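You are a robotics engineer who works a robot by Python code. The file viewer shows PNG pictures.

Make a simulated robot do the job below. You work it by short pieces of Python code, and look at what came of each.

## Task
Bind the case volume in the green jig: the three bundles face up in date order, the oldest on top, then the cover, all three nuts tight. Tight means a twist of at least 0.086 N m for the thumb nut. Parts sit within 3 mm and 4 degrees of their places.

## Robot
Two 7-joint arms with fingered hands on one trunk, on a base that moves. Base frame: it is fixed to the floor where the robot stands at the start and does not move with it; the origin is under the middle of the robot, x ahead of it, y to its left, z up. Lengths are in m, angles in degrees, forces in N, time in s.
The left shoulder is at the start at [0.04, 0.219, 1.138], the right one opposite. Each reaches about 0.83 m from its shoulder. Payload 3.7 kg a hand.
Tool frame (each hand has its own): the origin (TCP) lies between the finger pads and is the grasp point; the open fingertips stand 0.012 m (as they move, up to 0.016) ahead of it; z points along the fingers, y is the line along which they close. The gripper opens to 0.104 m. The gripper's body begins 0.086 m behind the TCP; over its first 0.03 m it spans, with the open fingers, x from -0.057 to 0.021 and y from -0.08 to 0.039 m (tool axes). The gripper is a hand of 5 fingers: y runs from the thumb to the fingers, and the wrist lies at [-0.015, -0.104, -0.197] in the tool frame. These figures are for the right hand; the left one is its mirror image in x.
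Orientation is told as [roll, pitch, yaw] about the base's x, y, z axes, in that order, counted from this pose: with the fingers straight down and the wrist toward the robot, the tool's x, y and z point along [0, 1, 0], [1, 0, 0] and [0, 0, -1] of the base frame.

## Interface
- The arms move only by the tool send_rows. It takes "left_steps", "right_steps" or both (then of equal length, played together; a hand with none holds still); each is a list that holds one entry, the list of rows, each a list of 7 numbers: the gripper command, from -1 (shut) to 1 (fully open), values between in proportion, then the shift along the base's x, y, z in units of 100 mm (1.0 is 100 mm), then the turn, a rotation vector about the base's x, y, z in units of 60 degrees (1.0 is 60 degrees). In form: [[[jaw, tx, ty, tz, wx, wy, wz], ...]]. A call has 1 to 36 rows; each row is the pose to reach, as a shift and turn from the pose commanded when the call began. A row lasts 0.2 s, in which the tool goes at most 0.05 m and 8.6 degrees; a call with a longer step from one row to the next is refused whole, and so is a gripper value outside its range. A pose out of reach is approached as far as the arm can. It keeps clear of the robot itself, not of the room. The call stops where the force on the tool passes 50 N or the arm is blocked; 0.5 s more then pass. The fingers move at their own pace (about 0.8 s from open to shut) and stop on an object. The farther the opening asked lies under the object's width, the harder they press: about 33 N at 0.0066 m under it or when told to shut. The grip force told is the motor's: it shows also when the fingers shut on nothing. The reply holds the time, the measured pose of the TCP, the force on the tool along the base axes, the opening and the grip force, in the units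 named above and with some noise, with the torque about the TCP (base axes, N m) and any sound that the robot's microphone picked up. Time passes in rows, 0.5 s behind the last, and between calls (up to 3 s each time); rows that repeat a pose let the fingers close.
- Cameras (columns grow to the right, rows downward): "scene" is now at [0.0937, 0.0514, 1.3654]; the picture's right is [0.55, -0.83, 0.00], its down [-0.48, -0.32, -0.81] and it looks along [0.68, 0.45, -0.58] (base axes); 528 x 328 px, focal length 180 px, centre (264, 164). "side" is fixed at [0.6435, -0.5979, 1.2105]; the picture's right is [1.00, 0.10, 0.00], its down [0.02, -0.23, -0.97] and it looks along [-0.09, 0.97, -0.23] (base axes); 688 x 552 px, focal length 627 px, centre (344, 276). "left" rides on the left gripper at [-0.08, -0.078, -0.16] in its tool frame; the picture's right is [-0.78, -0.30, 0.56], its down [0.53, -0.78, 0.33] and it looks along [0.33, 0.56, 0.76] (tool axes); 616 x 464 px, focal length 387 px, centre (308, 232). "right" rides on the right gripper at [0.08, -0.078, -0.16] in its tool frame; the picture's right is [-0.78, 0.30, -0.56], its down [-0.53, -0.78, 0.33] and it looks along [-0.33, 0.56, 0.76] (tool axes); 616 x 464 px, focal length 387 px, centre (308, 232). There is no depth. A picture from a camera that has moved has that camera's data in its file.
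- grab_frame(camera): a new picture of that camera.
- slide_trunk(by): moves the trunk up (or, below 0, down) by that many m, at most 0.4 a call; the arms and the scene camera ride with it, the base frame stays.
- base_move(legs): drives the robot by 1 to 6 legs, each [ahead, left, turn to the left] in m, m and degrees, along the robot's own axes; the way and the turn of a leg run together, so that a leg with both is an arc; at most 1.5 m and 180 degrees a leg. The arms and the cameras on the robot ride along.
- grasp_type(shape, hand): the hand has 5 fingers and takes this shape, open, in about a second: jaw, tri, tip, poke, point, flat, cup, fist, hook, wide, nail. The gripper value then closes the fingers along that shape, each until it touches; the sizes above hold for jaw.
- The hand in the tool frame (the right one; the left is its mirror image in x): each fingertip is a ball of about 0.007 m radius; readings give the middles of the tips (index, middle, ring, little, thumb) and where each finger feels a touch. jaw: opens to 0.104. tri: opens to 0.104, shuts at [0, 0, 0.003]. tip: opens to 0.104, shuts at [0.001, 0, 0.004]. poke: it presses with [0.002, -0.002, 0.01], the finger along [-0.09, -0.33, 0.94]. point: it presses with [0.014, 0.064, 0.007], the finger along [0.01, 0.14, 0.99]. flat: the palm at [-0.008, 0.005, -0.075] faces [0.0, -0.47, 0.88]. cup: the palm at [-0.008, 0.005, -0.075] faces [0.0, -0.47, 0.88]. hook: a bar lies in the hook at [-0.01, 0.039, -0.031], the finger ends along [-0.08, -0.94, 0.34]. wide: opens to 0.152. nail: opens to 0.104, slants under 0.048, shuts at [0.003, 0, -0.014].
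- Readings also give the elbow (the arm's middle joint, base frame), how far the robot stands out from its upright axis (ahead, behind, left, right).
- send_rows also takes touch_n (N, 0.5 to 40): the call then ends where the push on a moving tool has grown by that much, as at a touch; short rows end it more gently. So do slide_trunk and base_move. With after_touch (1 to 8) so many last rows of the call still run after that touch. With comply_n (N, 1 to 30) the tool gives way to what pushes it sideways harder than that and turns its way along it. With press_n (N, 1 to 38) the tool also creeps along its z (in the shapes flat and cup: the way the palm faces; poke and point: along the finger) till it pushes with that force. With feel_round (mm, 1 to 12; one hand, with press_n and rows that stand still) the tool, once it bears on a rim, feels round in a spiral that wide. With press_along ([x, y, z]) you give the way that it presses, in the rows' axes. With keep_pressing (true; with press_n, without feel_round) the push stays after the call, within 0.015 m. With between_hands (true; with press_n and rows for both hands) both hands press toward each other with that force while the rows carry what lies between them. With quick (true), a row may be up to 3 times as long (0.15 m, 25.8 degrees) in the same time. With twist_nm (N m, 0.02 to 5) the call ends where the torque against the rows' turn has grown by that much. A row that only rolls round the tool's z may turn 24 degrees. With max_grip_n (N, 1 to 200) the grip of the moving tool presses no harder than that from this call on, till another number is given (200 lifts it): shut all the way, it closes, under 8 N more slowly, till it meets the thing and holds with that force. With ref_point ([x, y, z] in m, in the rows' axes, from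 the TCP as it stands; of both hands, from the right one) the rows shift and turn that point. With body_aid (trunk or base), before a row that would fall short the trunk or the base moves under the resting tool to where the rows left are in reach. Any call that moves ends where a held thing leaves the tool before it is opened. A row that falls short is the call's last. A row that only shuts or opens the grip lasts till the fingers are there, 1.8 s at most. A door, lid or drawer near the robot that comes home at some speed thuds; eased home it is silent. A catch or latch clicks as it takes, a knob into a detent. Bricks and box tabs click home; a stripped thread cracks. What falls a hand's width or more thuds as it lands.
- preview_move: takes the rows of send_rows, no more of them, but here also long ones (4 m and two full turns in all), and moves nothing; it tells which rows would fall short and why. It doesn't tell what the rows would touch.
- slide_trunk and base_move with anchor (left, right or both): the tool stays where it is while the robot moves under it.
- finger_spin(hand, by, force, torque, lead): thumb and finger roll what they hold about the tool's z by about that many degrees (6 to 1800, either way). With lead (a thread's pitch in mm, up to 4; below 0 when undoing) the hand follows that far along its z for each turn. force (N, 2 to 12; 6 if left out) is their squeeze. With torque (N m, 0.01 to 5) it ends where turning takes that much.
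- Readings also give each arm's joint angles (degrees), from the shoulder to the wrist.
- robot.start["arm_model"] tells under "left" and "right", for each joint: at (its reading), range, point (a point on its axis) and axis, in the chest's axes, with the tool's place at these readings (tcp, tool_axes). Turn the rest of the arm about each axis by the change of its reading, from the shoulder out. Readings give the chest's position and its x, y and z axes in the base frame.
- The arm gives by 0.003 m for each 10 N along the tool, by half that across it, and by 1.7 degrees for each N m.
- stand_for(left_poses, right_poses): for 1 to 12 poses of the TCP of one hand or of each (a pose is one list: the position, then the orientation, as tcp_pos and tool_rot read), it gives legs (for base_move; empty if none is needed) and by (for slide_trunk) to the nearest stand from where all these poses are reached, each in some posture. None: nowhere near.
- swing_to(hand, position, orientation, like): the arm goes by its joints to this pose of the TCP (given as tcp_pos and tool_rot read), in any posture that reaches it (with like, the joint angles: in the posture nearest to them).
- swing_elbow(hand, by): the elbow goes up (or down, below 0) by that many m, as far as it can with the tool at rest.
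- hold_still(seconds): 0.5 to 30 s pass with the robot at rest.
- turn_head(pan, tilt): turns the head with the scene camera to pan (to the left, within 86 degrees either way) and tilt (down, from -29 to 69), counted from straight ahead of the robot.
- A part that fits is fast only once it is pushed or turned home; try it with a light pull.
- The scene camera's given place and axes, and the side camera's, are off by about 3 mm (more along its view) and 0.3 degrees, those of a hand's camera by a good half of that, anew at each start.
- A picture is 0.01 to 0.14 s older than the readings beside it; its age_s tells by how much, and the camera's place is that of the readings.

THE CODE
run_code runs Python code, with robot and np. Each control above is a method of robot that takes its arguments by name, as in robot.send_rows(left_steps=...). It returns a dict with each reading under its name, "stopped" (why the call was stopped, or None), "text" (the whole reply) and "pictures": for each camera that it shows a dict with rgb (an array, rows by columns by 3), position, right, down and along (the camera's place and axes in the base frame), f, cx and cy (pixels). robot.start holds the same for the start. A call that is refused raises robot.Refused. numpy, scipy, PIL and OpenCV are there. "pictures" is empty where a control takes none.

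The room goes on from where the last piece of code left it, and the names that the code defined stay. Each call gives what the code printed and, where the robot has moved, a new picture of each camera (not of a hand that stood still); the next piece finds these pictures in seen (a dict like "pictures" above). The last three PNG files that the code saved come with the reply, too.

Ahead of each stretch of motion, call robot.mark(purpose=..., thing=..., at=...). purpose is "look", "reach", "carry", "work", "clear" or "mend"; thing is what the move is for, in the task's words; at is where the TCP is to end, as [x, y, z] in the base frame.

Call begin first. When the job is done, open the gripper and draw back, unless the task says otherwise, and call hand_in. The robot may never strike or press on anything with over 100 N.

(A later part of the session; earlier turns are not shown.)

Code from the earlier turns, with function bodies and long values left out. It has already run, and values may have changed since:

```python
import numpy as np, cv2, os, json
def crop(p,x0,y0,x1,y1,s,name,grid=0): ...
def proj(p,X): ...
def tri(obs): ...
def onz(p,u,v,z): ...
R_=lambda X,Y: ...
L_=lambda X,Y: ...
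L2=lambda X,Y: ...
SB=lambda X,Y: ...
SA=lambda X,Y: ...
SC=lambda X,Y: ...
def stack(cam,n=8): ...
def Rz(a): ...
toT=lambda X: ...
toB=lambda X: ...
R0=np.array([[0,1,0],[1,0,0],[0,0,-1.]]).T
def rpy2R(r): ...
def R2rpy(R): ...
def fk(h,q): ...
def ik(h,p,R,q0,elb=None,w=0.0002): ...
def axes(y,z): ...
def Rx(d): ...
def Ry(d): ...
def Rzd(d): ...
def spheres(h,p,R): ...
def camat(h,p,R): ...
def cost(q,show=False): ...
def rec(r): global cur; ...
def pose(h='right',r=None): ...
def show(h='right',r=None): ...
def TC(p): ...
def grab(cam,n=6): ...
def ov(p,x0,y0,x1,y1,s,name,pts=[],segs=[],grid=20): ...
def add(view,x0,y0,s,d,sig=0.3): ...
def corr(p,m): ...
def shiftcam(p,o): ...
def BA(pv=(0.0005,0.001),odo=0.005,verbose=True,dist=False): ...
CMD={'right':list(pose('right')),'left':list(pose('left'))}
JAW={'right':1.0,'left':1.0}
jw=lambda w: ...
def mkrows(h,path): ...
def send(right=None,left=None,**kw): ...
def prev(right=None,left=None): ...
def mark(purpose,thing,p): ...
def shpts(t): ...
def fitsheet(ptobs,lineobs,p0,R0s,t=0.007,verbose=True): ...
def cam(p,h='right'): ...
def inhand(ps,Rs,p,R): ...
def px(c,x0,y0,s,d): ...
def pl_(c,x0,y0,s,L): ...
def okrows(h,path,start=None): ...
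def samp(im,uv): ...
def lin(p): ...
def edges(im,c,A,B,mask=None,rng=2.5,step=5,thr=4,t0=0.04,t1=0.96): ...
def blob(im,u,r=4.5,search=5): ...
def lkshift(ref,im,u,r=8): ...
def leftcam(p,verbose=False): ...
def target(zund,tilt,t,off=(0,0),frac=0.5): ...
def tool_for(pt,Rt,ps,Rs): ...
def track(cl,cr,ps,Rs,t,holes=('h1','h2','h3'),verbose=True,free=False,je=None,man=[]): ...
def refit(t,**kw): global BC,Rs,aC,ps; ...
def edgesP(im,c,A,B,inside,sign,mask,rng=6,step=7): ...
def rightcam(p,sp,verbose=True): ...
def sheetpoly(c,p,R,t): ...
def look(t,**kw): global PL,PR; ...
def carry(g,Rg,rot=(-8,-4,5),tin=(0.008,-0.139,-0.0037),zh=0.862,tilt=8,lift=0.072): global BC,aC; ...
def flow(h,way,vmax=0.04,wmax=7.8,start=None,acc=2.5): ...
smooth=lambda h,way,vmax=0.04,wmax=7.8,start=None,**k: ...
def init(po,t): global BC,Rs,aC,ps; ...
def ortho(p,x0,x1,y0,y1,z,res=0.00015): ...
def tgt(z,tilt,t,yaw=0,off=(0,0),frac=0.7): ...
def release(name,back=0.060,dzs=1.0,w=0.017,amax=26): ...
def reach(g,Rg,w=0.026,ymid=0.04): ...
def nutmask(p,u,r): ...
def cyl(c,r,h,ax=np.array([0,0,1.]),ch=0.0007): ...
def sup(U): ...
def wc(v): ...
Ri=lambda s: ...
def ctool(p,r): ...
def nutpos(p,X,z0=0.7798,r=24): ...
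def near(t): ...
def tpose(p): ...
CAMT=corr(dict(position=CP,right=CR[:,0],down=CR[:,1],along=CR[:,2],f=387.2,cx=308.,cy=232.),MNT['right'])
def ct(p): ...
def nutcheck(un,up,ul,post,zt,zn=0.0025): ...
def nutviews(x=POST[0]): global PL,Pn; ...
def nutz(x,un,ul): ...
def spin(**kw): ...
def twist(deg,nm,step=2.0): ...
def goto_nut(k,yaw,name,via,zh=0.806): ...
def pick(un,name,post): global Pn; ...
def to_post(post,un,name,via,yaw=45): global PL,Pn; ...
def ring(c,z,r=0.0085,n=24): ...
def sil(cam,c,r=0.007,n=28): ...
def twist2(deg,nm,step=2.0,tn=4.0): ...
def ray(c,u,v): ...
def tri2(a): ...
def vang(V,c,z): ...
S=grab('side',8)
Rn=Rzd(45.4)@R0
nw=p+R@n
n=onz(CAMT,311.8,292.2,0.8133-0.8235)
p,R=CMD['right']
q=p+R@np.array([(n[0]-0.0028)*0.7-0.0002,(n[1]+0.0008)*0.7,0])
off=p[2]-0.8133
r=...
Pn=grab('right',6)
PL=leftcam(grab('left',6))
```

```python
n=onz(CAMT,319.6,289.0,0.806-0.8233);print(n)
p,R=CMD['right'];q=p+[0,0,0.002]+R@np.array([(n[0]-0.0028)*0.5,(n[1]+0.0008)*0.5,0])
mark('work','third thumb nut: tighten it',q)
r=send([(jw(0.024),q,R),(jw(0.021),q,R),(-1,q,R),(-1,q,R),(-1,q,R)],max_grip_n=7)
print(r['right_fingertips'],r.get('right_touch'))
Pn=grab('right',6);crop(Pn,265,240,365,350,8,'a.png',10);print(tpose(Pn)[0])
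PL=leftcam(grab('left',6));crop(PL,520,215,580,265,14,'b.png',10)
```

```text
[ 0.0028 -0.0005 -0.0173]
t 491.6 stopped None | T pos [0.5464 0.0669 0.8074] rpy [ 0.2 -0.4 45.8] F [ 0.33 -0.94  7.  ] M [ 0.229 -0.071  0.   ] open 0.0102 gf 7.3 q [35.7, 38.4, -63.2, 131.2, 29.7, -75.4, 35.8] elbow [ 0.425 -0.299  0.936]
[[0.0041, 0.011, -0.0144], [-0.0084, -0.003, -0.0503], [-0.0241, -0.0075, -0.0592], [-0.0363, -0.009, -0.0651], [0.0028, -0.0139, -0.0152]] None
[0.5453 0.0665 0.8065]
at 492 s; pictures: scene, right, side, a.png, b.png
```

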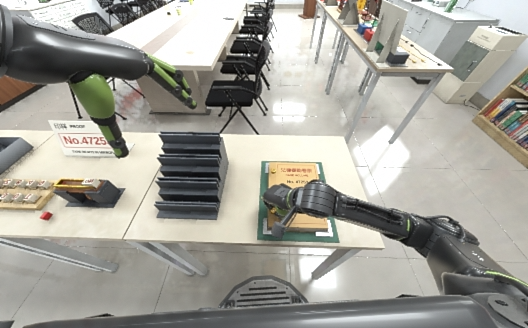

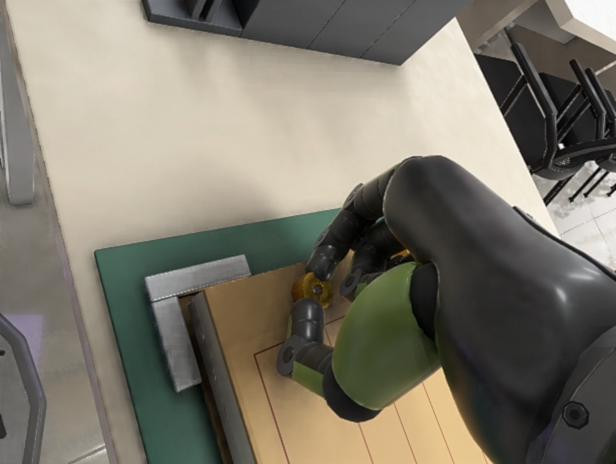

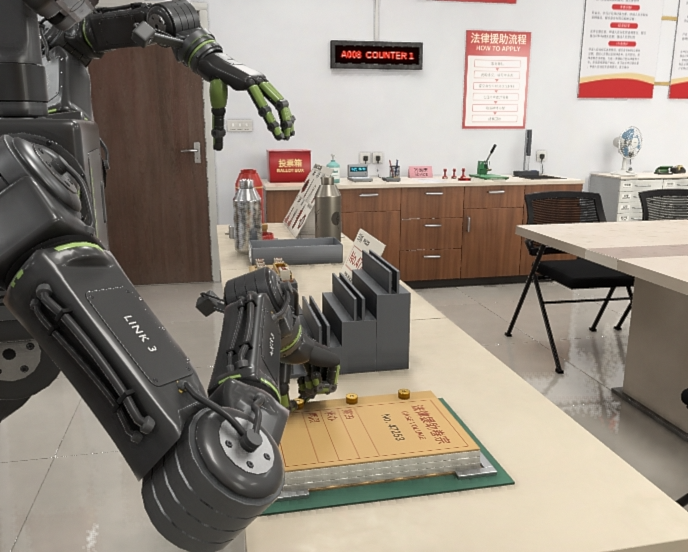

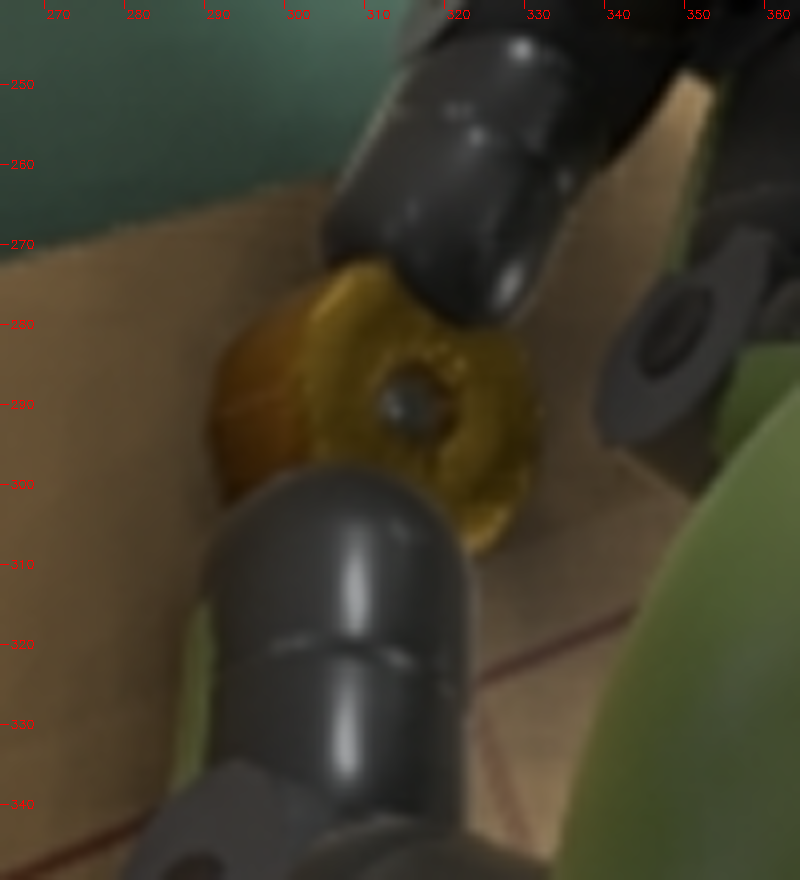

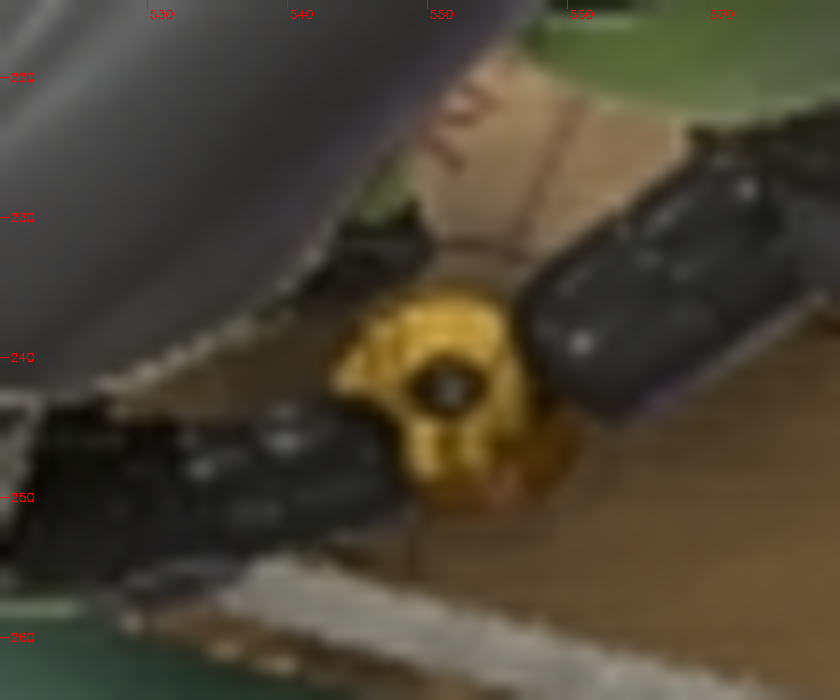

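```python
for i in range(4):
    r=rec(robot.hold_still(seconds=0.5));show();print(r.get('right_mean force'),r['right_fingertips'][0],r['right_fingertips'][4],r.get('right_touch'),r['text'][r['text'].find('head pan'):][28:])
Pn=grab('right',6);crop(Pn,265,240,365,350,8,'a.png',10);print(tpose(Pn)[0])
PL=leftcam(grab('left',6));crop(PL,520,215,580,265,14,'b.png',10)
S=grab('side',8);crop(S,245,380,520,520,4,'c.png',20)
```

```text
t 492.2 stopped None | T pos [0.5446 0.0661 0.8059] rpy [ 0.4 -0.2 45.7] F [0.69 0.2  3.8 ] M [ 0.156  0.13  -0.08 ] open 0.008 gf 7.5 q [35.6, 38.5, -63.1, 131.1, 29.9, -75.3, 35.8] elbow [ 0.424 -0.3    0.934]
[0.36, -0.16, 3.24] [0.0045, 0.0098, -0.0144] [0.0033, -0.0128, -0.0163] None 
t 492.8 stopped None | T pos [0.5447 0.0662 0.806 ] rpy [ 0.4 -0.2 45.7] F [ 0.71 -0.75  3.1 ] M [ 0.101  0.157 -0.06 ] open 0.008 gf 7.2 q [35.6, 38.5, -63.2, 131.1, 29.9, -75.3, 35.8] elbow [ 0.427 -0.3    0.934]
[0.75, 0.16, 2.83] [0.0045, 0.0098, -0.0144] [0.0032, -0.0119, -0.0157] None 
t 493.3 stopped None | T pos [0.5445 0.0664 0.806 ] rpy [ 0.4 -0.2 45.7] F [-0.2   0.38  3.9 ] M [ 0.153  0.12  -0.03 ] open 0.0081 gf 6.8 q [35.7, 38.5, -63.2, 131.1, 29.9, -75.3, 35.8] elbow [ 0.427 -0.3    0.934]
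[0.19, 0.6, 2.92] [0.0045, 0.0098, -0.0144] [0.0032, -0.0119, -0.0157] None 
t 493.8 stopped None | T pos [0.5442 0.0663 0.8061] rpy [ 0.4  0.  45.9] F [-0.07  0.44  3.5 ] M [ 0.088  0.046 -0.05 ] open 0.0081 gf 6.9 q [35.7, 38.5, -63.2, 131.2, 29.9, -75.4, 35.8] elbow [ 0.427 -0.3    0.934]
[-0.21, 0.91, 2.41] [0.0045, 0.0098, -0.0144] [0.0032, -0.0119, -0.0157] [[0.0037, 0.0093, -0.0129], None, None, None, [0.0034, -0.0073, -0.0104]] 
[0.5442 0.0668 0.8068]
at 495 s; pictures: scene, side, a.png, b.png, c.png
```

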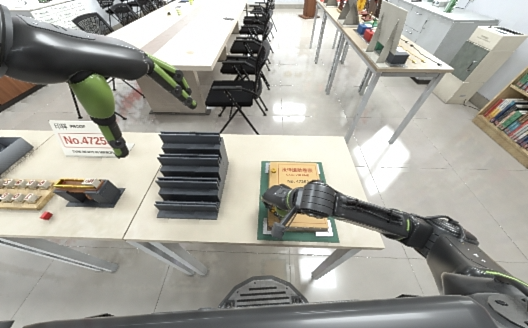

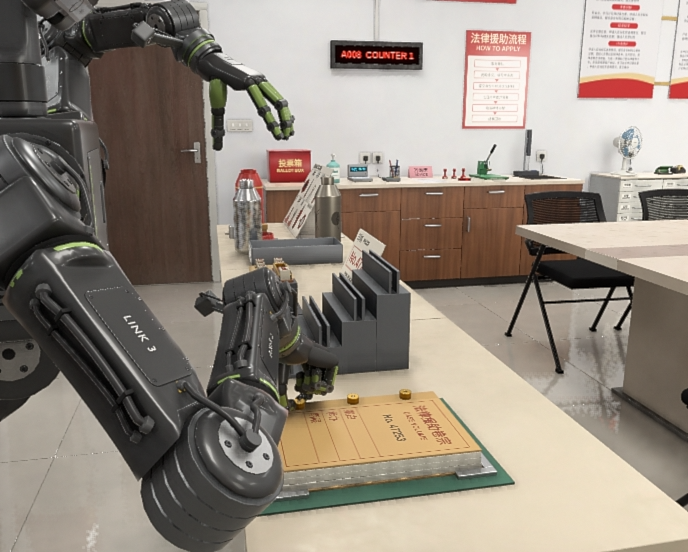

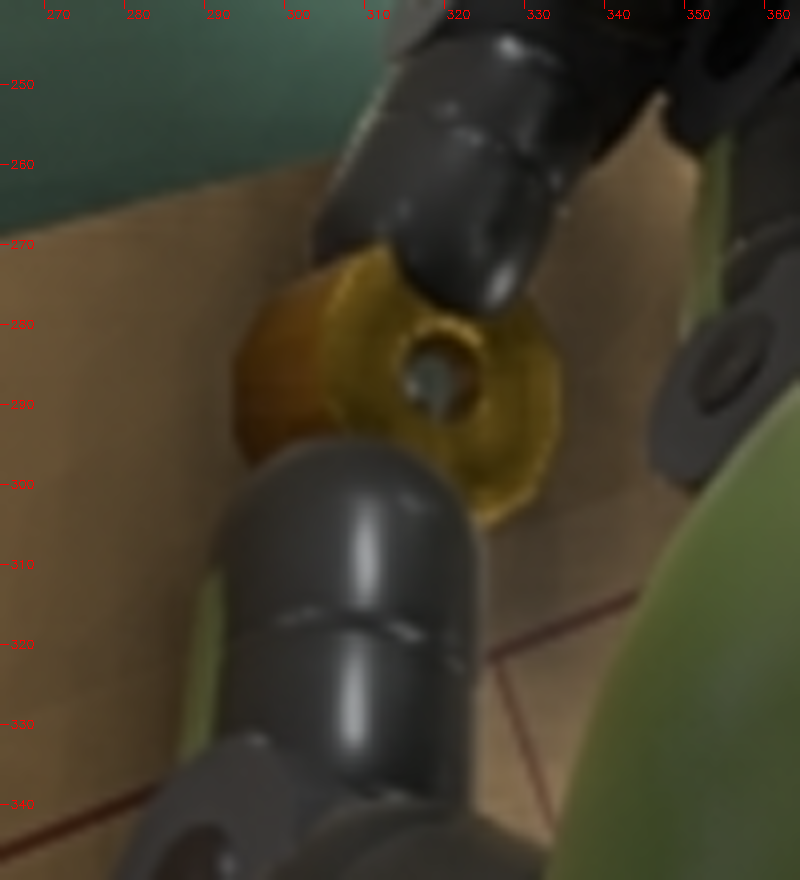

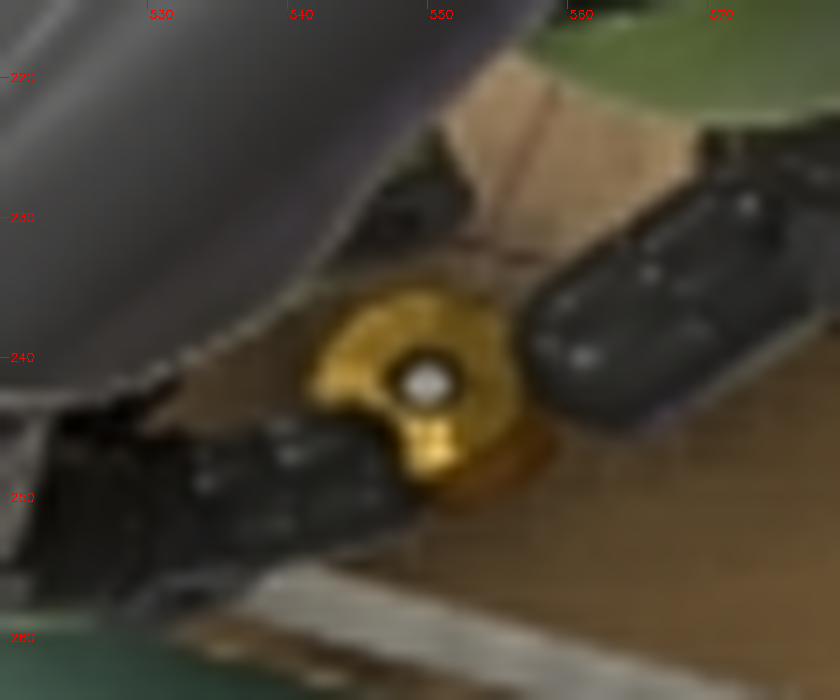

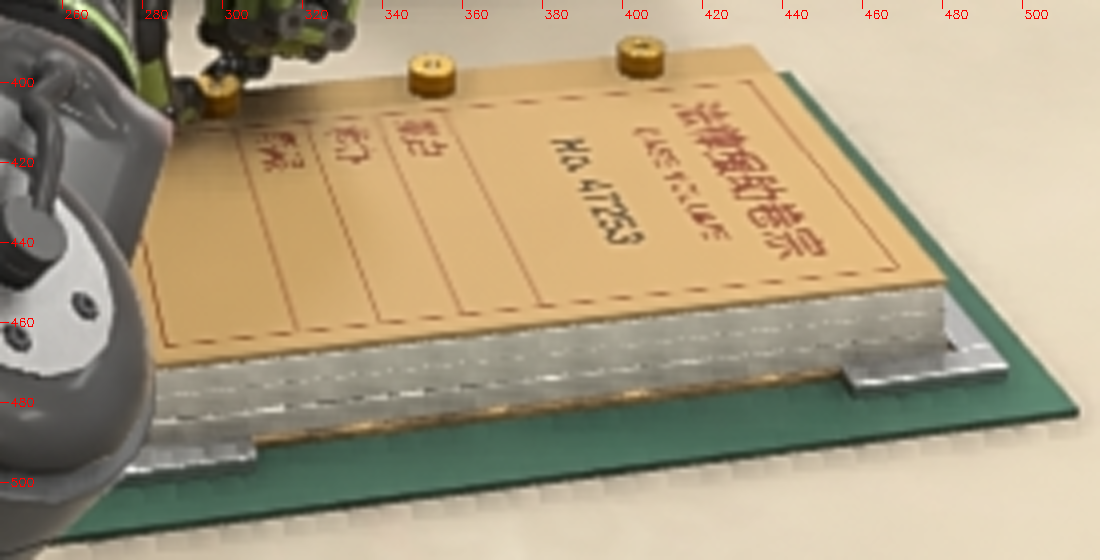

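```python
p,R=CMD['right'];q=p+[0,0,0.0016]
r=send([(-1,q,R)]+[(-1,q,Rzd(-1.8*(i+1))@R) for i in range(12)],twist_nm=0.2,touch_n=12)
print(r['right_fingertips'][0],r['right_fingertips'][4],r.get('right_touch'),r['text'][r['text'].find('head pan'):][28:])
T=[r['right_torque'][2]]
for i in range(2):
    r=rec(robot.hold_still(seconds=0.5));print(toT(r['right_force']).round(2),r['right_torque'],r['right_gripper_force'],r['right_fingertips'][0],r['right_fingertips'][4],r.get('right_touch'),r['text'][r['text'].find('head pan'):][28:]);T.append(r['right_torque'][2])
print(np.mean(T))
Pn=grab('right',6);crop(Pn,265,240,365,350,8,'a.png',10);print(tpose(Pn)[0])
PL=leftcam(grab('left',6));crop(PL,520,215,580,265,14,'b.png',10)
```

```text
t 498.4 stopped None | T pos [0.5439 0.0671 0.8055] rpy [ 0.4 -0.6 24.2] F [ 0.1   3.01 -0.6 ] M [ 0.24  -0.473  0.01 ] open 0.0057 gf 5.7 q [31.6, 31.5, -64.0, 133.2, 13.6, -91.2, 55.0] elbow [ 0.424 -0.268  0.904]
[0.0039, 0.0081, -0.0134] [0.003, -0.011, -0.0157] None 
[-0.92  5.11  0.6 ] [0.15, -0.19, 0.01] 6.7 [0.0039, 0.0081, -0.0134] [0.003, -0.011, -0.0157] [[0.0045, 0.0074, -0.0135], None, None, None, [0.0024, -0.0075, -0.0147]] 
[-0.29  3.44  0.2 ] [0.37, -0.39, -0.04] 7.0 [0.0039, 0.0081, -0.0134] [0.003, -0.011, -0.0157] None 
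-0.006666666666666667
[0.544  0.0671 0.8066]
at 500 s; pictures: scene, right, side, a.png, b.png
```

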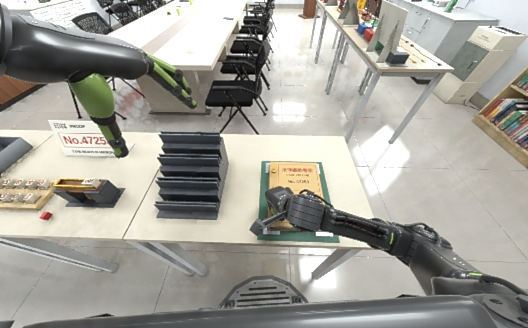

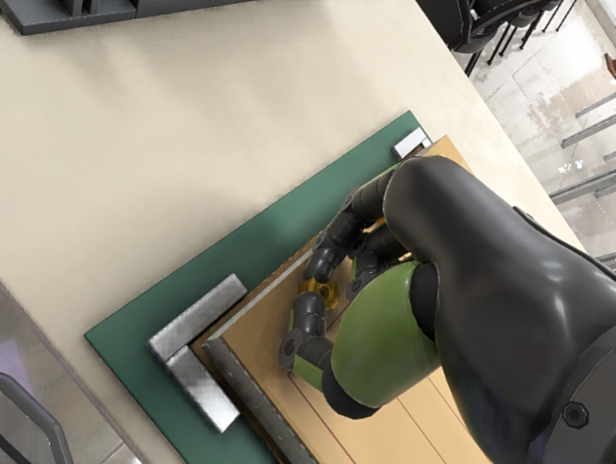

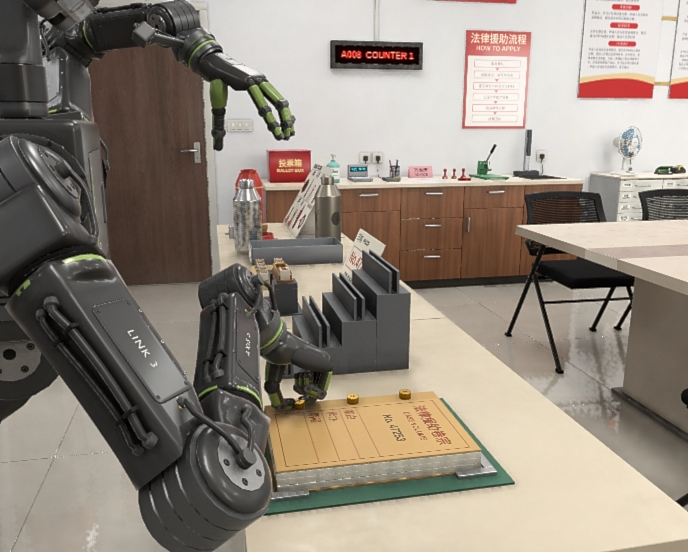

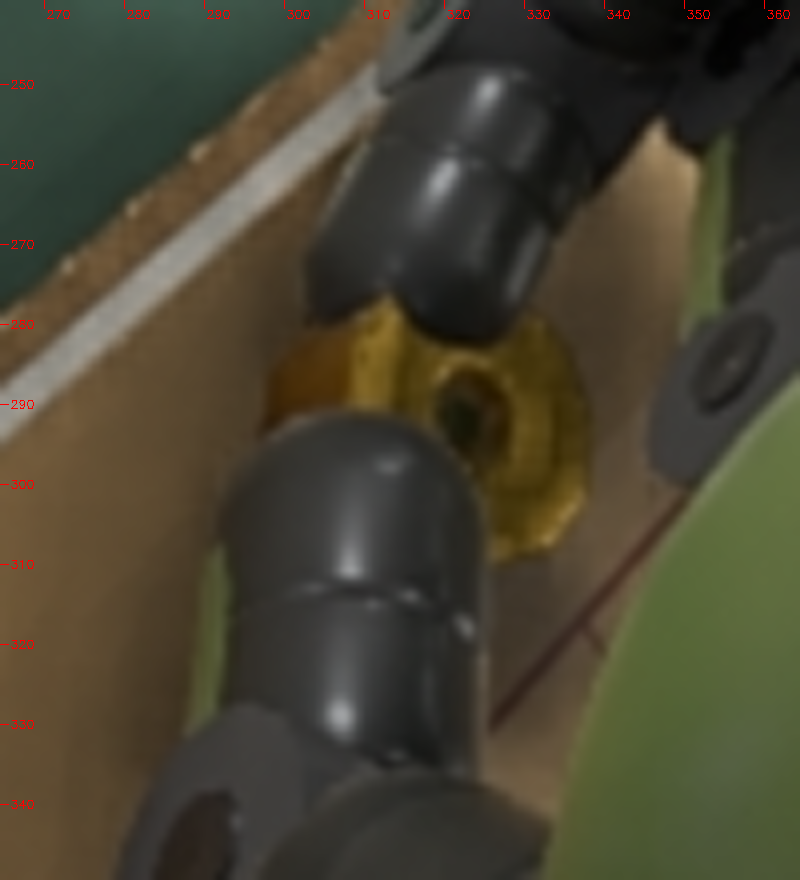

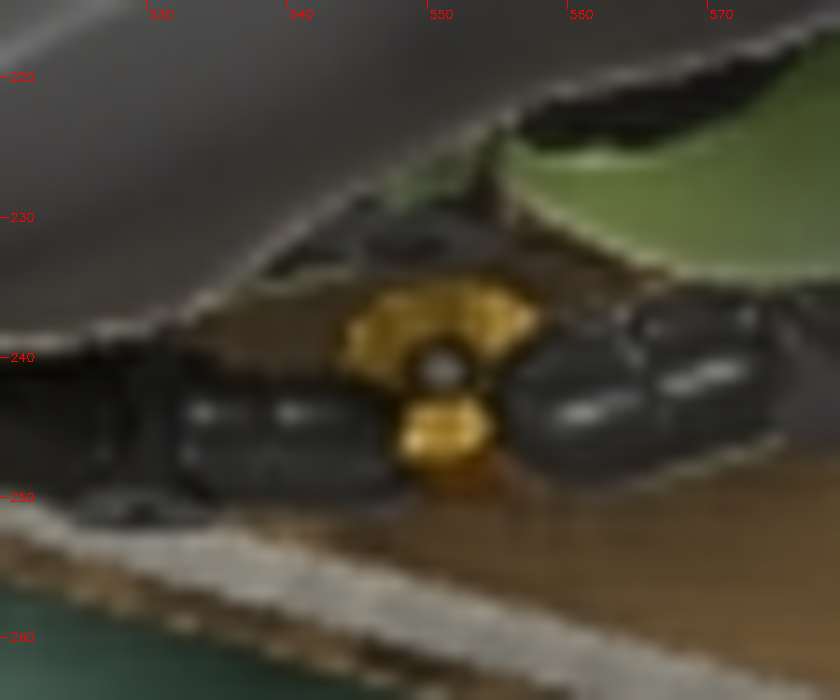

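```python
p,R=CMD['right'];W=jw(0.03)
mark('mend','third thumb nut: let go of the rattling pinch',p+[0,0,0.027])
c=np.array([0.5452,0.0668,0.8335])
pa=[(W,p,R),(W,p+[0,0,0.008],Rzd(27)@R0),(W,p+[0,0,0.017],Rzd(34)@R0),(W,c-[0,0,0.003],Rzd(41)@R0),(W,c,Rzd(45.4)@R0)]
r=send(pa);print(r['right_fingertips'][0],r['right_fingertips'][4],r.get('right_touch'),r['text'][r['text'].find('head pan'):][28:])
Pn=grab('right',10);crop(Pn,260,275,320,335,15,'a.png',10);print(tpose(Pn)[0])
PL=leftcam(grab('left',8));crop(PL,380,150,616,330,4,'b.png',20)
S=grab('side',8);crop(S,245,380,520,520,4,'c.png',20)
```

```text
t 501.5 stopped None | T pos [0.5443 0.0656 0.8339] rpy [ 0.1 -0.3 45.7] F [-0.07  0.13 -0.8 ] M [0.038 0.02  0.   ] open 0.0303 gf 0.0 q [37.9, 37.6, -60.6, 134.1, 33.2, -80.3, 36.4] elbow [ 0.439 -0.295  0.941]
[0.0022, 0.0223, -0.0139] [0.0023, -0.0232, -0.0151] None 
[0.5443 0.066  0.8343]
at 501 s; pictures: scene, right, side, a.png, b.png, c.png
```

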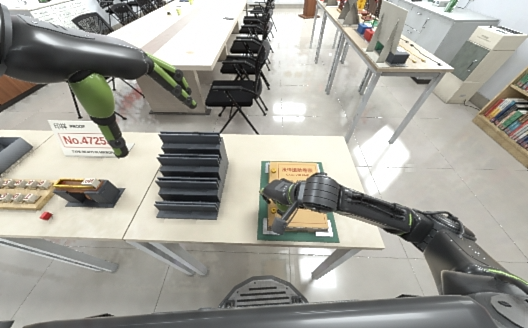

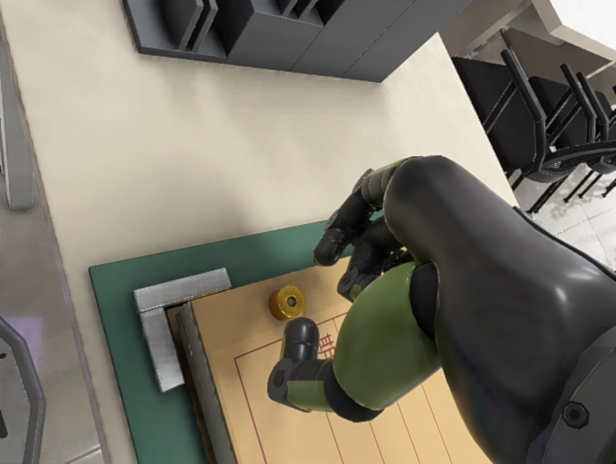

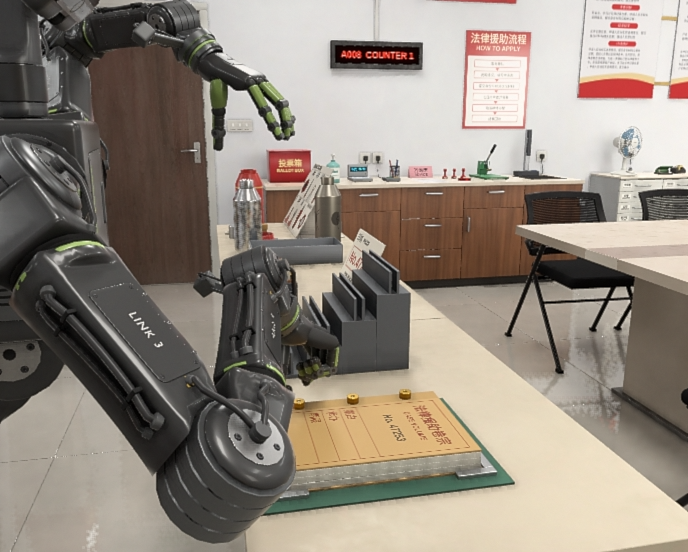

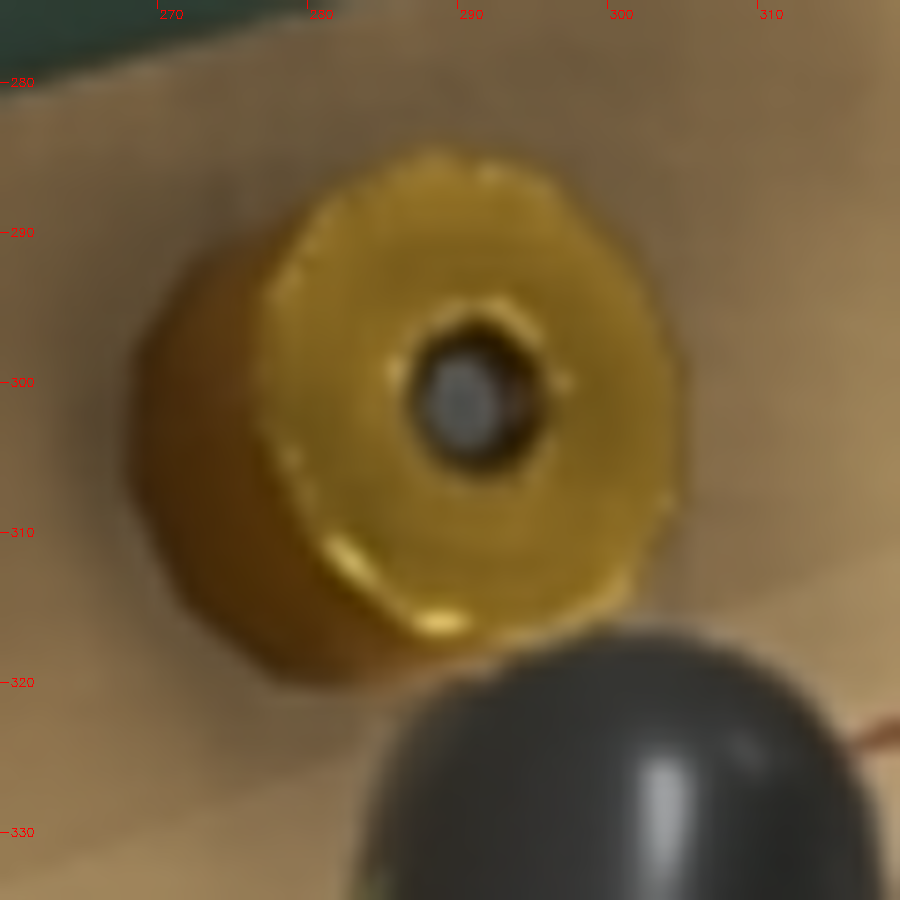

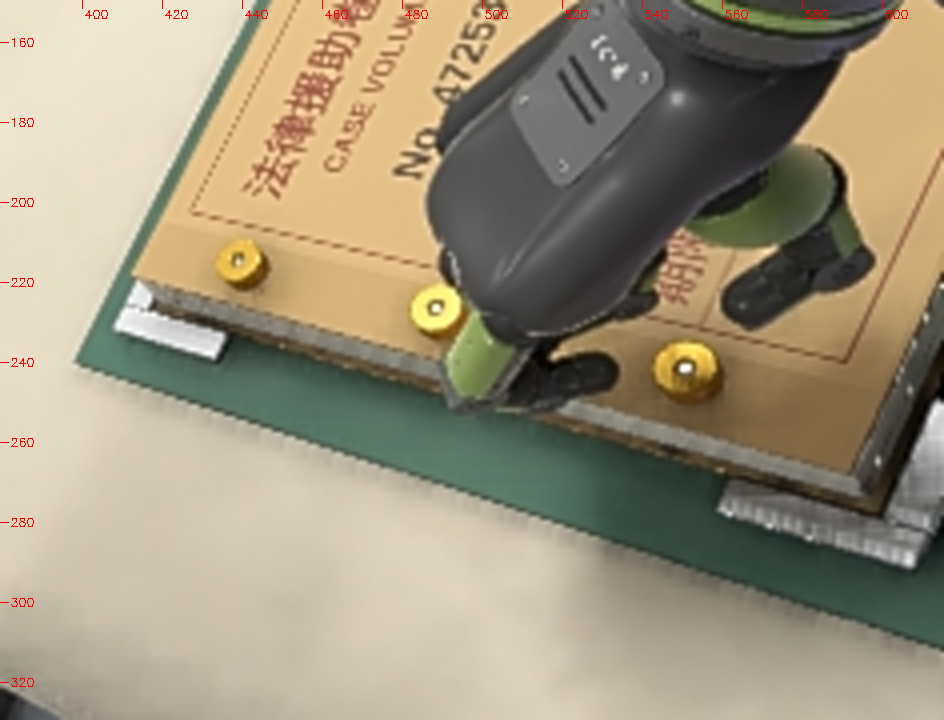

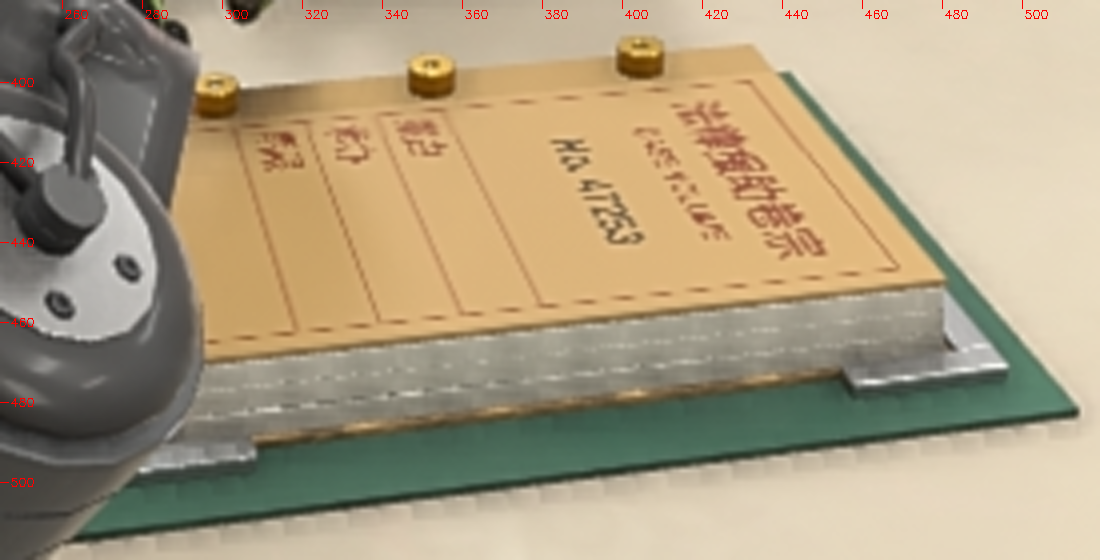

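```python
print(vang([(288.5,284.3),(296,286.5),(301.5,292),(305.3,299.5),(305,308),(301.5,315),(288,317),(281.5,311.5),(277.5,304),(277,295),(281.5,288)],(291.5,301.0),0.0106))
n=onz(CAMT,291.5,301.0,0.8341-0.8233);p,R=CMD['right'];nw=p+R@n;print(n,nw)
Rn=Rzd(62)@R0;q=nw-Rn@np.array([0.0017,-0.0008,0]);q[2]=0.8295;print(q)
mark('mend','third thumb nut: take it with the fingertip pinch again',q-[0,0,0.004])
r=rec(robot.grasp_type(shape='tip',hand='right'));JAW['right']=1.0
pa=[(jw(0.06),p,Rzd(50)@R0),(jw(0.04),(p+q)/2+[0,0,0.001],Rzd(57)@R0),(jw(0.029),q+[0,0,0.002],Rn),(jw(0.028),q,Rn),(jw(0.028),q,Rn)]
prev(pa);r=send(pa);print(r['right_fingertips'][0],r['right_fingertips'][4],r.get('right_touch'))
Pn=grab('right',10);crop(Pn,262,270,322,330,15,'a.png',10);print(tpose(Pn)[0])
PL=leftcam(grab('left',6));crop(PL,525,216,575,266,16,'b.png',10)
```

```text
(array([4., 3., 4., 4., 3., 4., 8., 7., 8., 8., 7.]), np.float64(5.507396746404871))
[0.0011 0.0003 0.0108] [0.5447 0.0678 0.8227]
[0.5465 0.0677 0.8295]
every row is in reach
right fingertips at the last pose, as now bent (base frame): [[0.511, 0.283, 0.828], [0.509, 0.221, 0.877], [0.524, 0.215, 0.885], [0.535, 0.212, 0.892], [0.49, 0.168, 0.828]]
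t 503.8 stopped None | T pos [0.545  0.0677 0.8302] rpy [ 0.2 -0.1 62.3] F [-0.94 -0.33  0.1 ] M [-0.015 -0.016  0.01 ] open 0.0309 gf 0.4 q [41.4, 40.9, -61.2, 129.6, 47.2, -70.5, 17.8] elbow [ 0.441 -0.309  0.957]
[0.0011, 0.0233, 0.004] [0.0007, -0.023, 0.0028] None
[0.5455 0.0665 0.8292]
at 504 s; pictures: scene, right, side, a.png, b.png
```

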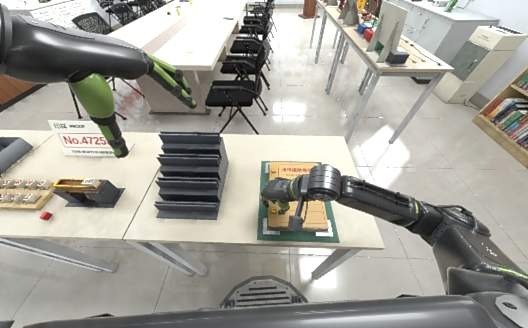

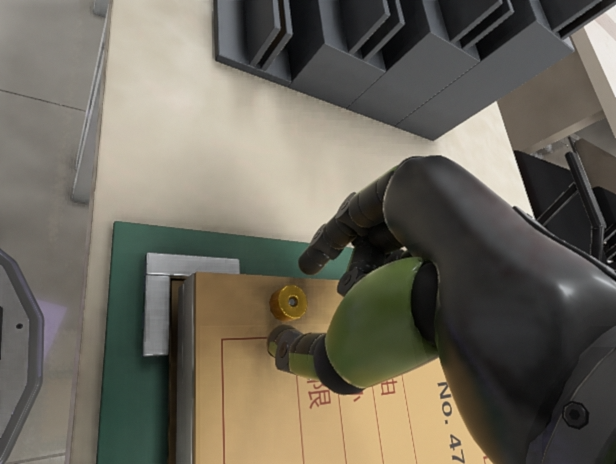

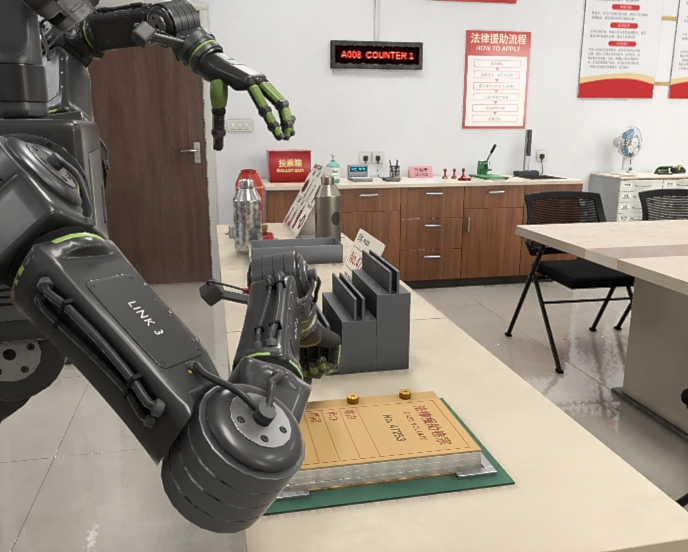

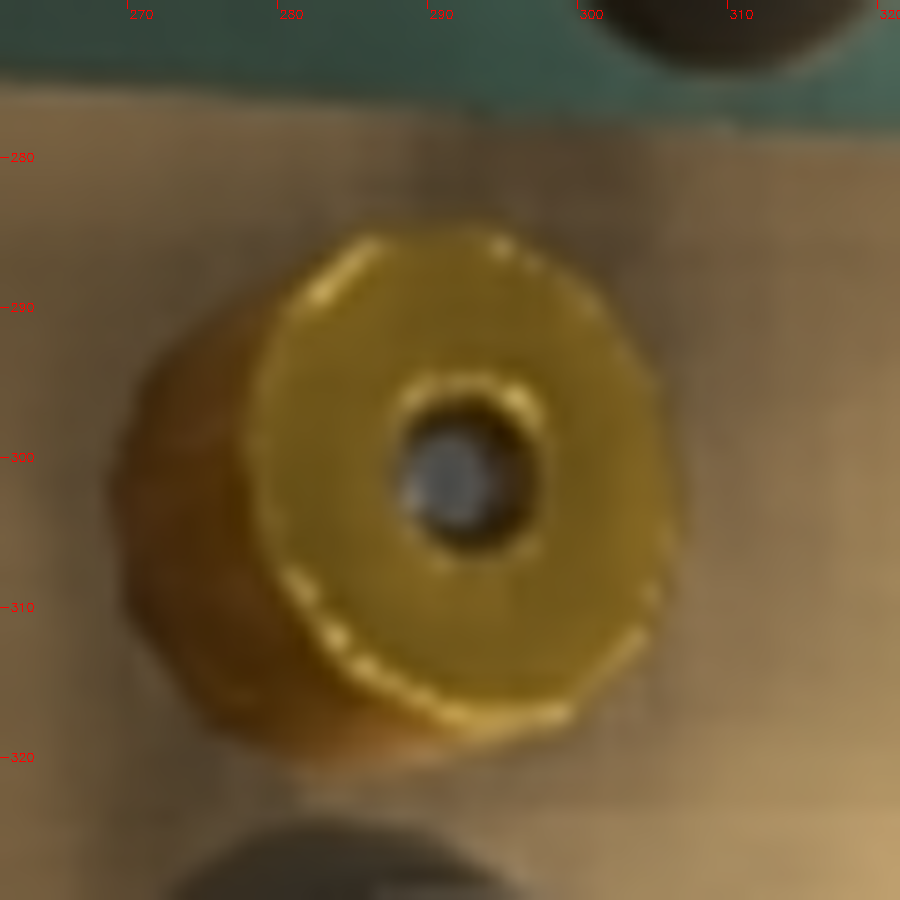

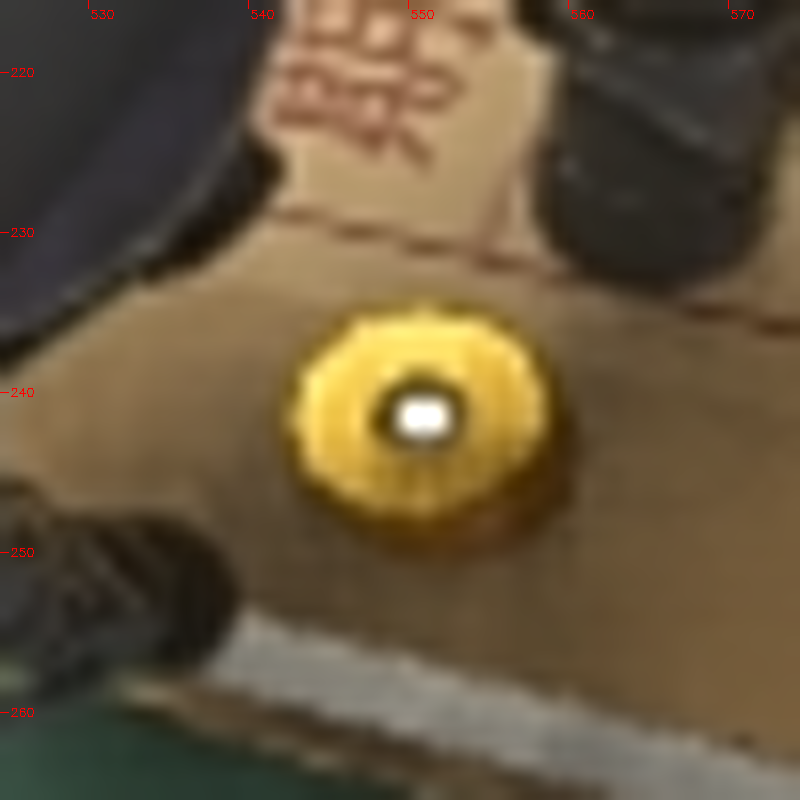

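```python
n=onz(CAMT,292.8,301.0,0.0064);print(n)
p,R=CMD['right'];q=p+R@np.array([(n[0]-0.0018)*0.7,(n[1]+0.0008)*0.6,0]);q[2]=0.8257;print(q)
mark('work','third thumb nut: tighten it',q)
r=send([(jw(0.025),q+[0,0,0.0015],R),(jw(0.021),q,R),(-1,q,R),(-1,q,R),(-1,q,R)],max_grip_n=7.9)
print(r['right_fingertips'][0],r['right_fingertips'][4],r.get('right_touch'))
Pn=grab('right',6);crop(Pn,250,260,340,350,10,'a.png',10);print(tpose(Pn)[0])
PL=leftcam(grab('left',6));crop(PL,525,216,575,266,16,'b.png',10)
```

```text
[ 0.0025 -0.0014  0.0064]
[0.546  0.0676 0.8257]
t 505.8 stopped None | T pos [0.5455 0.0683 0.8262] rpy [ 0.2 -0.1 62.3] F [-0.56 -0.45  0.8 ] M [-0.01   0.003 -0.01 ] open 0.0143 gf 7.9 q [40.9, 41.0, -61.4, 129.3, 46.7, -69.9, 17.6] elbow [ 0.442 -0.311  0.956]
[0.0013, 0.0116, 0.0037] [0.0002, -0.0156, 0.0026] [[0.0007, 0.0078, 0.004], None, None, None, [-0.0004, -0.0089, 0.0035]]
[0.5456 0.0675 0.8264]
at 506 s; pictures: scene, right, side, a.png, b.png
```

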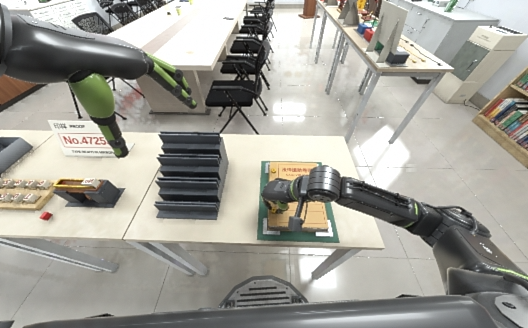

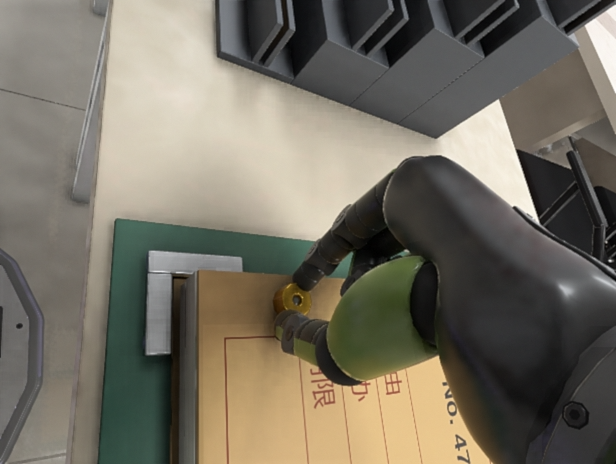

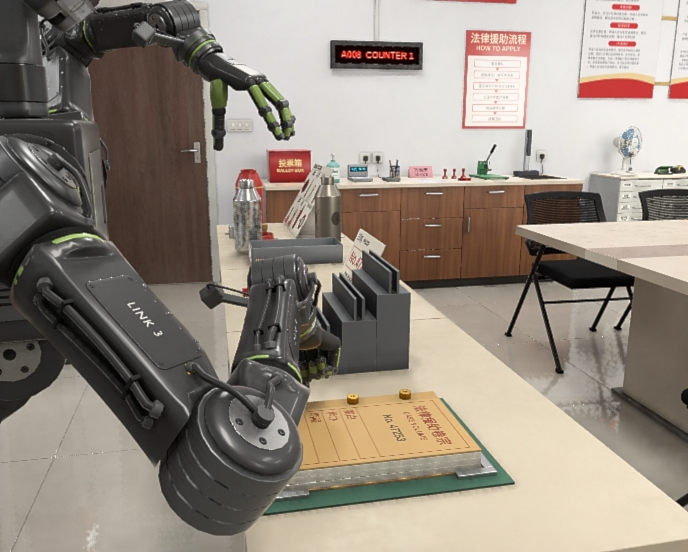

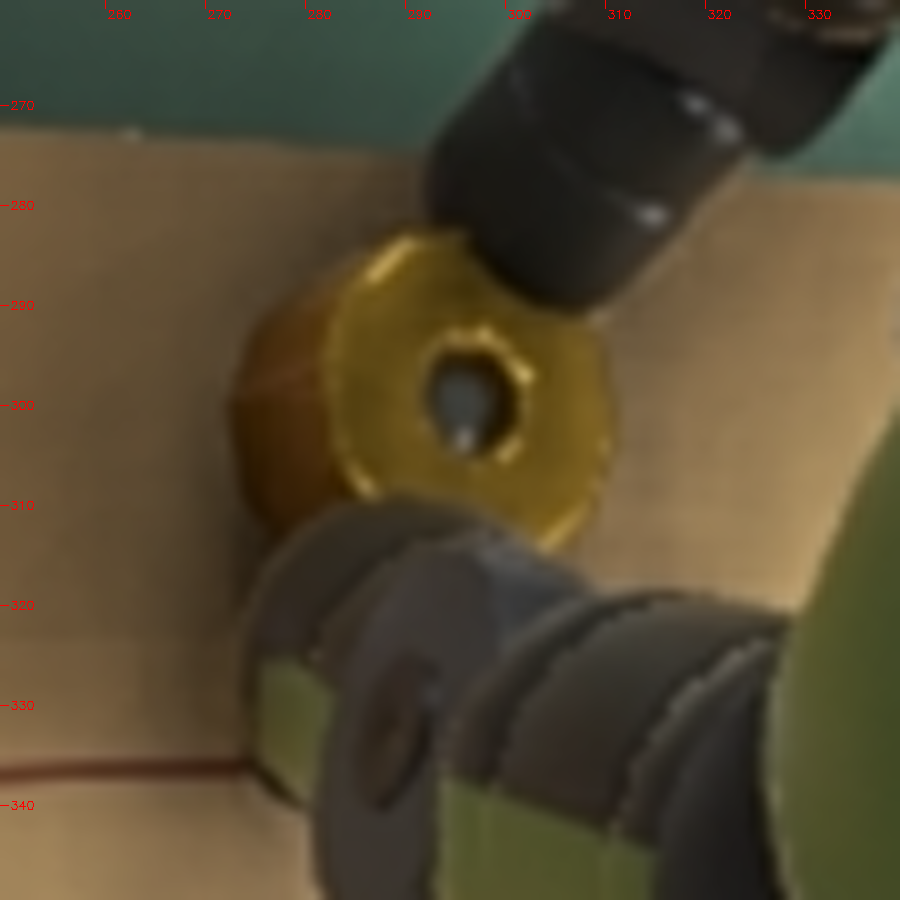

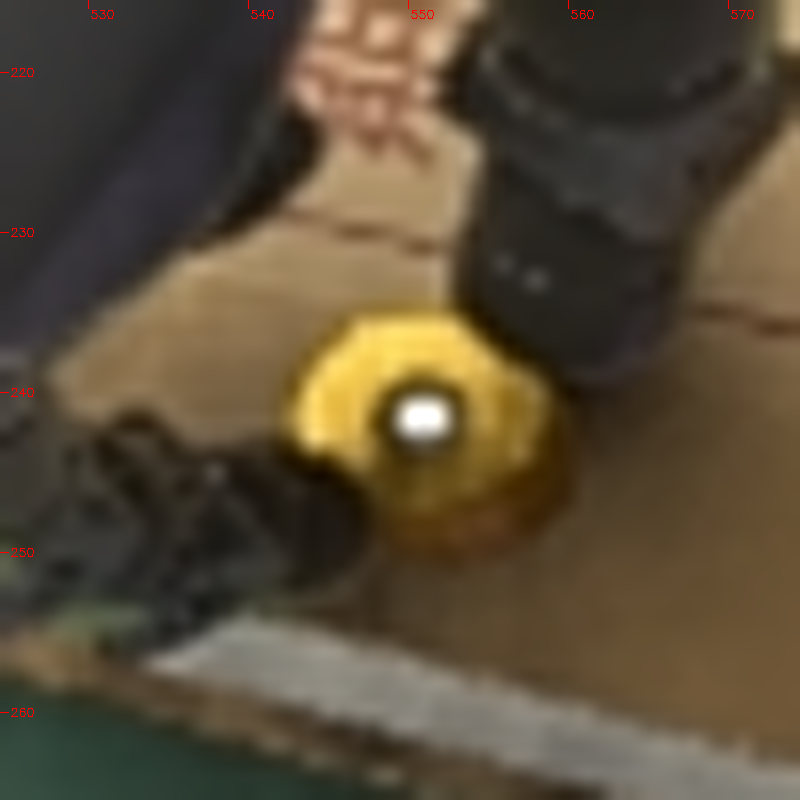

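```python
p,R=CMD['right']
r=send([(-1,p,R)]*2,max_grip_n=14);print(r['right_fingertips'][0],r['right_fingertips'][4],r.get('right_touch'))
f=r['right_fingertips']
if f[0][1]-f[4][1]>0.0238 and r['right_gripper_force']>12:
    r=twist2(20,0.135,tn=4.5)
    T=[r['right_torque'][2]]
    for i in range(3):
        r=rec(robot.hold_still(seconds=0.5));print(toT(r['right_force']).round(2),r['right_torque'],r['right_gripper_force'],r['right_fingertips'][0],r['right_fingertips'][4],r['text'][r['text'].find('head pan'):][28:]);T.append(r['right_torque'][2])
    print(np.mean(T))
Pn=grab('right',6);crop(Pn,250,260,340,350,10,'a.png',10);print(tpose(Pn)[0])
PL=leftcam(grab('left',6));crop(PL,525,216,575,266,16,'b.png',10)
```

```text
t 506.5 stopped None | T pos [0.5456 0.0666 0.8275] rpy [ 0.2 -0.1 62.2] F [ 1.64 -1.14  0.  ] M [ 0.    0.   -0.03] open 0.0118 gf 14.2 q [41.0, 41.0, -61.4, 129.3, 46.7, -70.0, 17.6] elbow [ 0.439 -0.314  0.957]
[0.0049, 0.0116, 0.0043] [-0.0015, -0.014, 0.0029] [[0.0042, 0.0067, 0.0042], None, None, None, [-0.0002, -0.0095, 0.0031]]
t 508.9 stopped None | T pos [0.5448 0.0671 0.8266] rpy [ 0.4 -0.2 42.2] F [ 1.26  0.34 -0.6 ] M [ 0.019 -0.006  0.03 ] open 0.0121 gf 13.7 q [37.0, 36.8, -61.4, 133.7, 30.0, -81.5, 39.7] elbow [ 0.433 -0.291  0.935]
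[0.0005, 0.0119, 0.0029] [0.0002, -0.0135, 0.0018] [[-0.0006, 0.0068, 0.0034], None, None, None, [-0.0002, -0.0094, 0.0035]] 
[ 0.82 -0.05 -0.4 ] [0.0, 0.01, -0.02] 13.6 [0.0005, 0.0119, 0.0029] [0.0002, -0.0135, 0.0018] 
[ 1.68  1.36 -0.1 ] [0.01, 0.01, 0.04] 13.6 [0.0007, 0.011, 0.004] [0.0002, -0.0135, 0.0018] 
[ 1.79  0.7  -1.3 ] [0.02, 0.0, 0.05] 14.2 [0.0007, 0.011, 0.004] [0.0002, -0.0135, 0.0018] 
0.025
[0.5448 0.0668 0.8272]
at 510 s; pictures: scene, right, side, a.png, b.png
```

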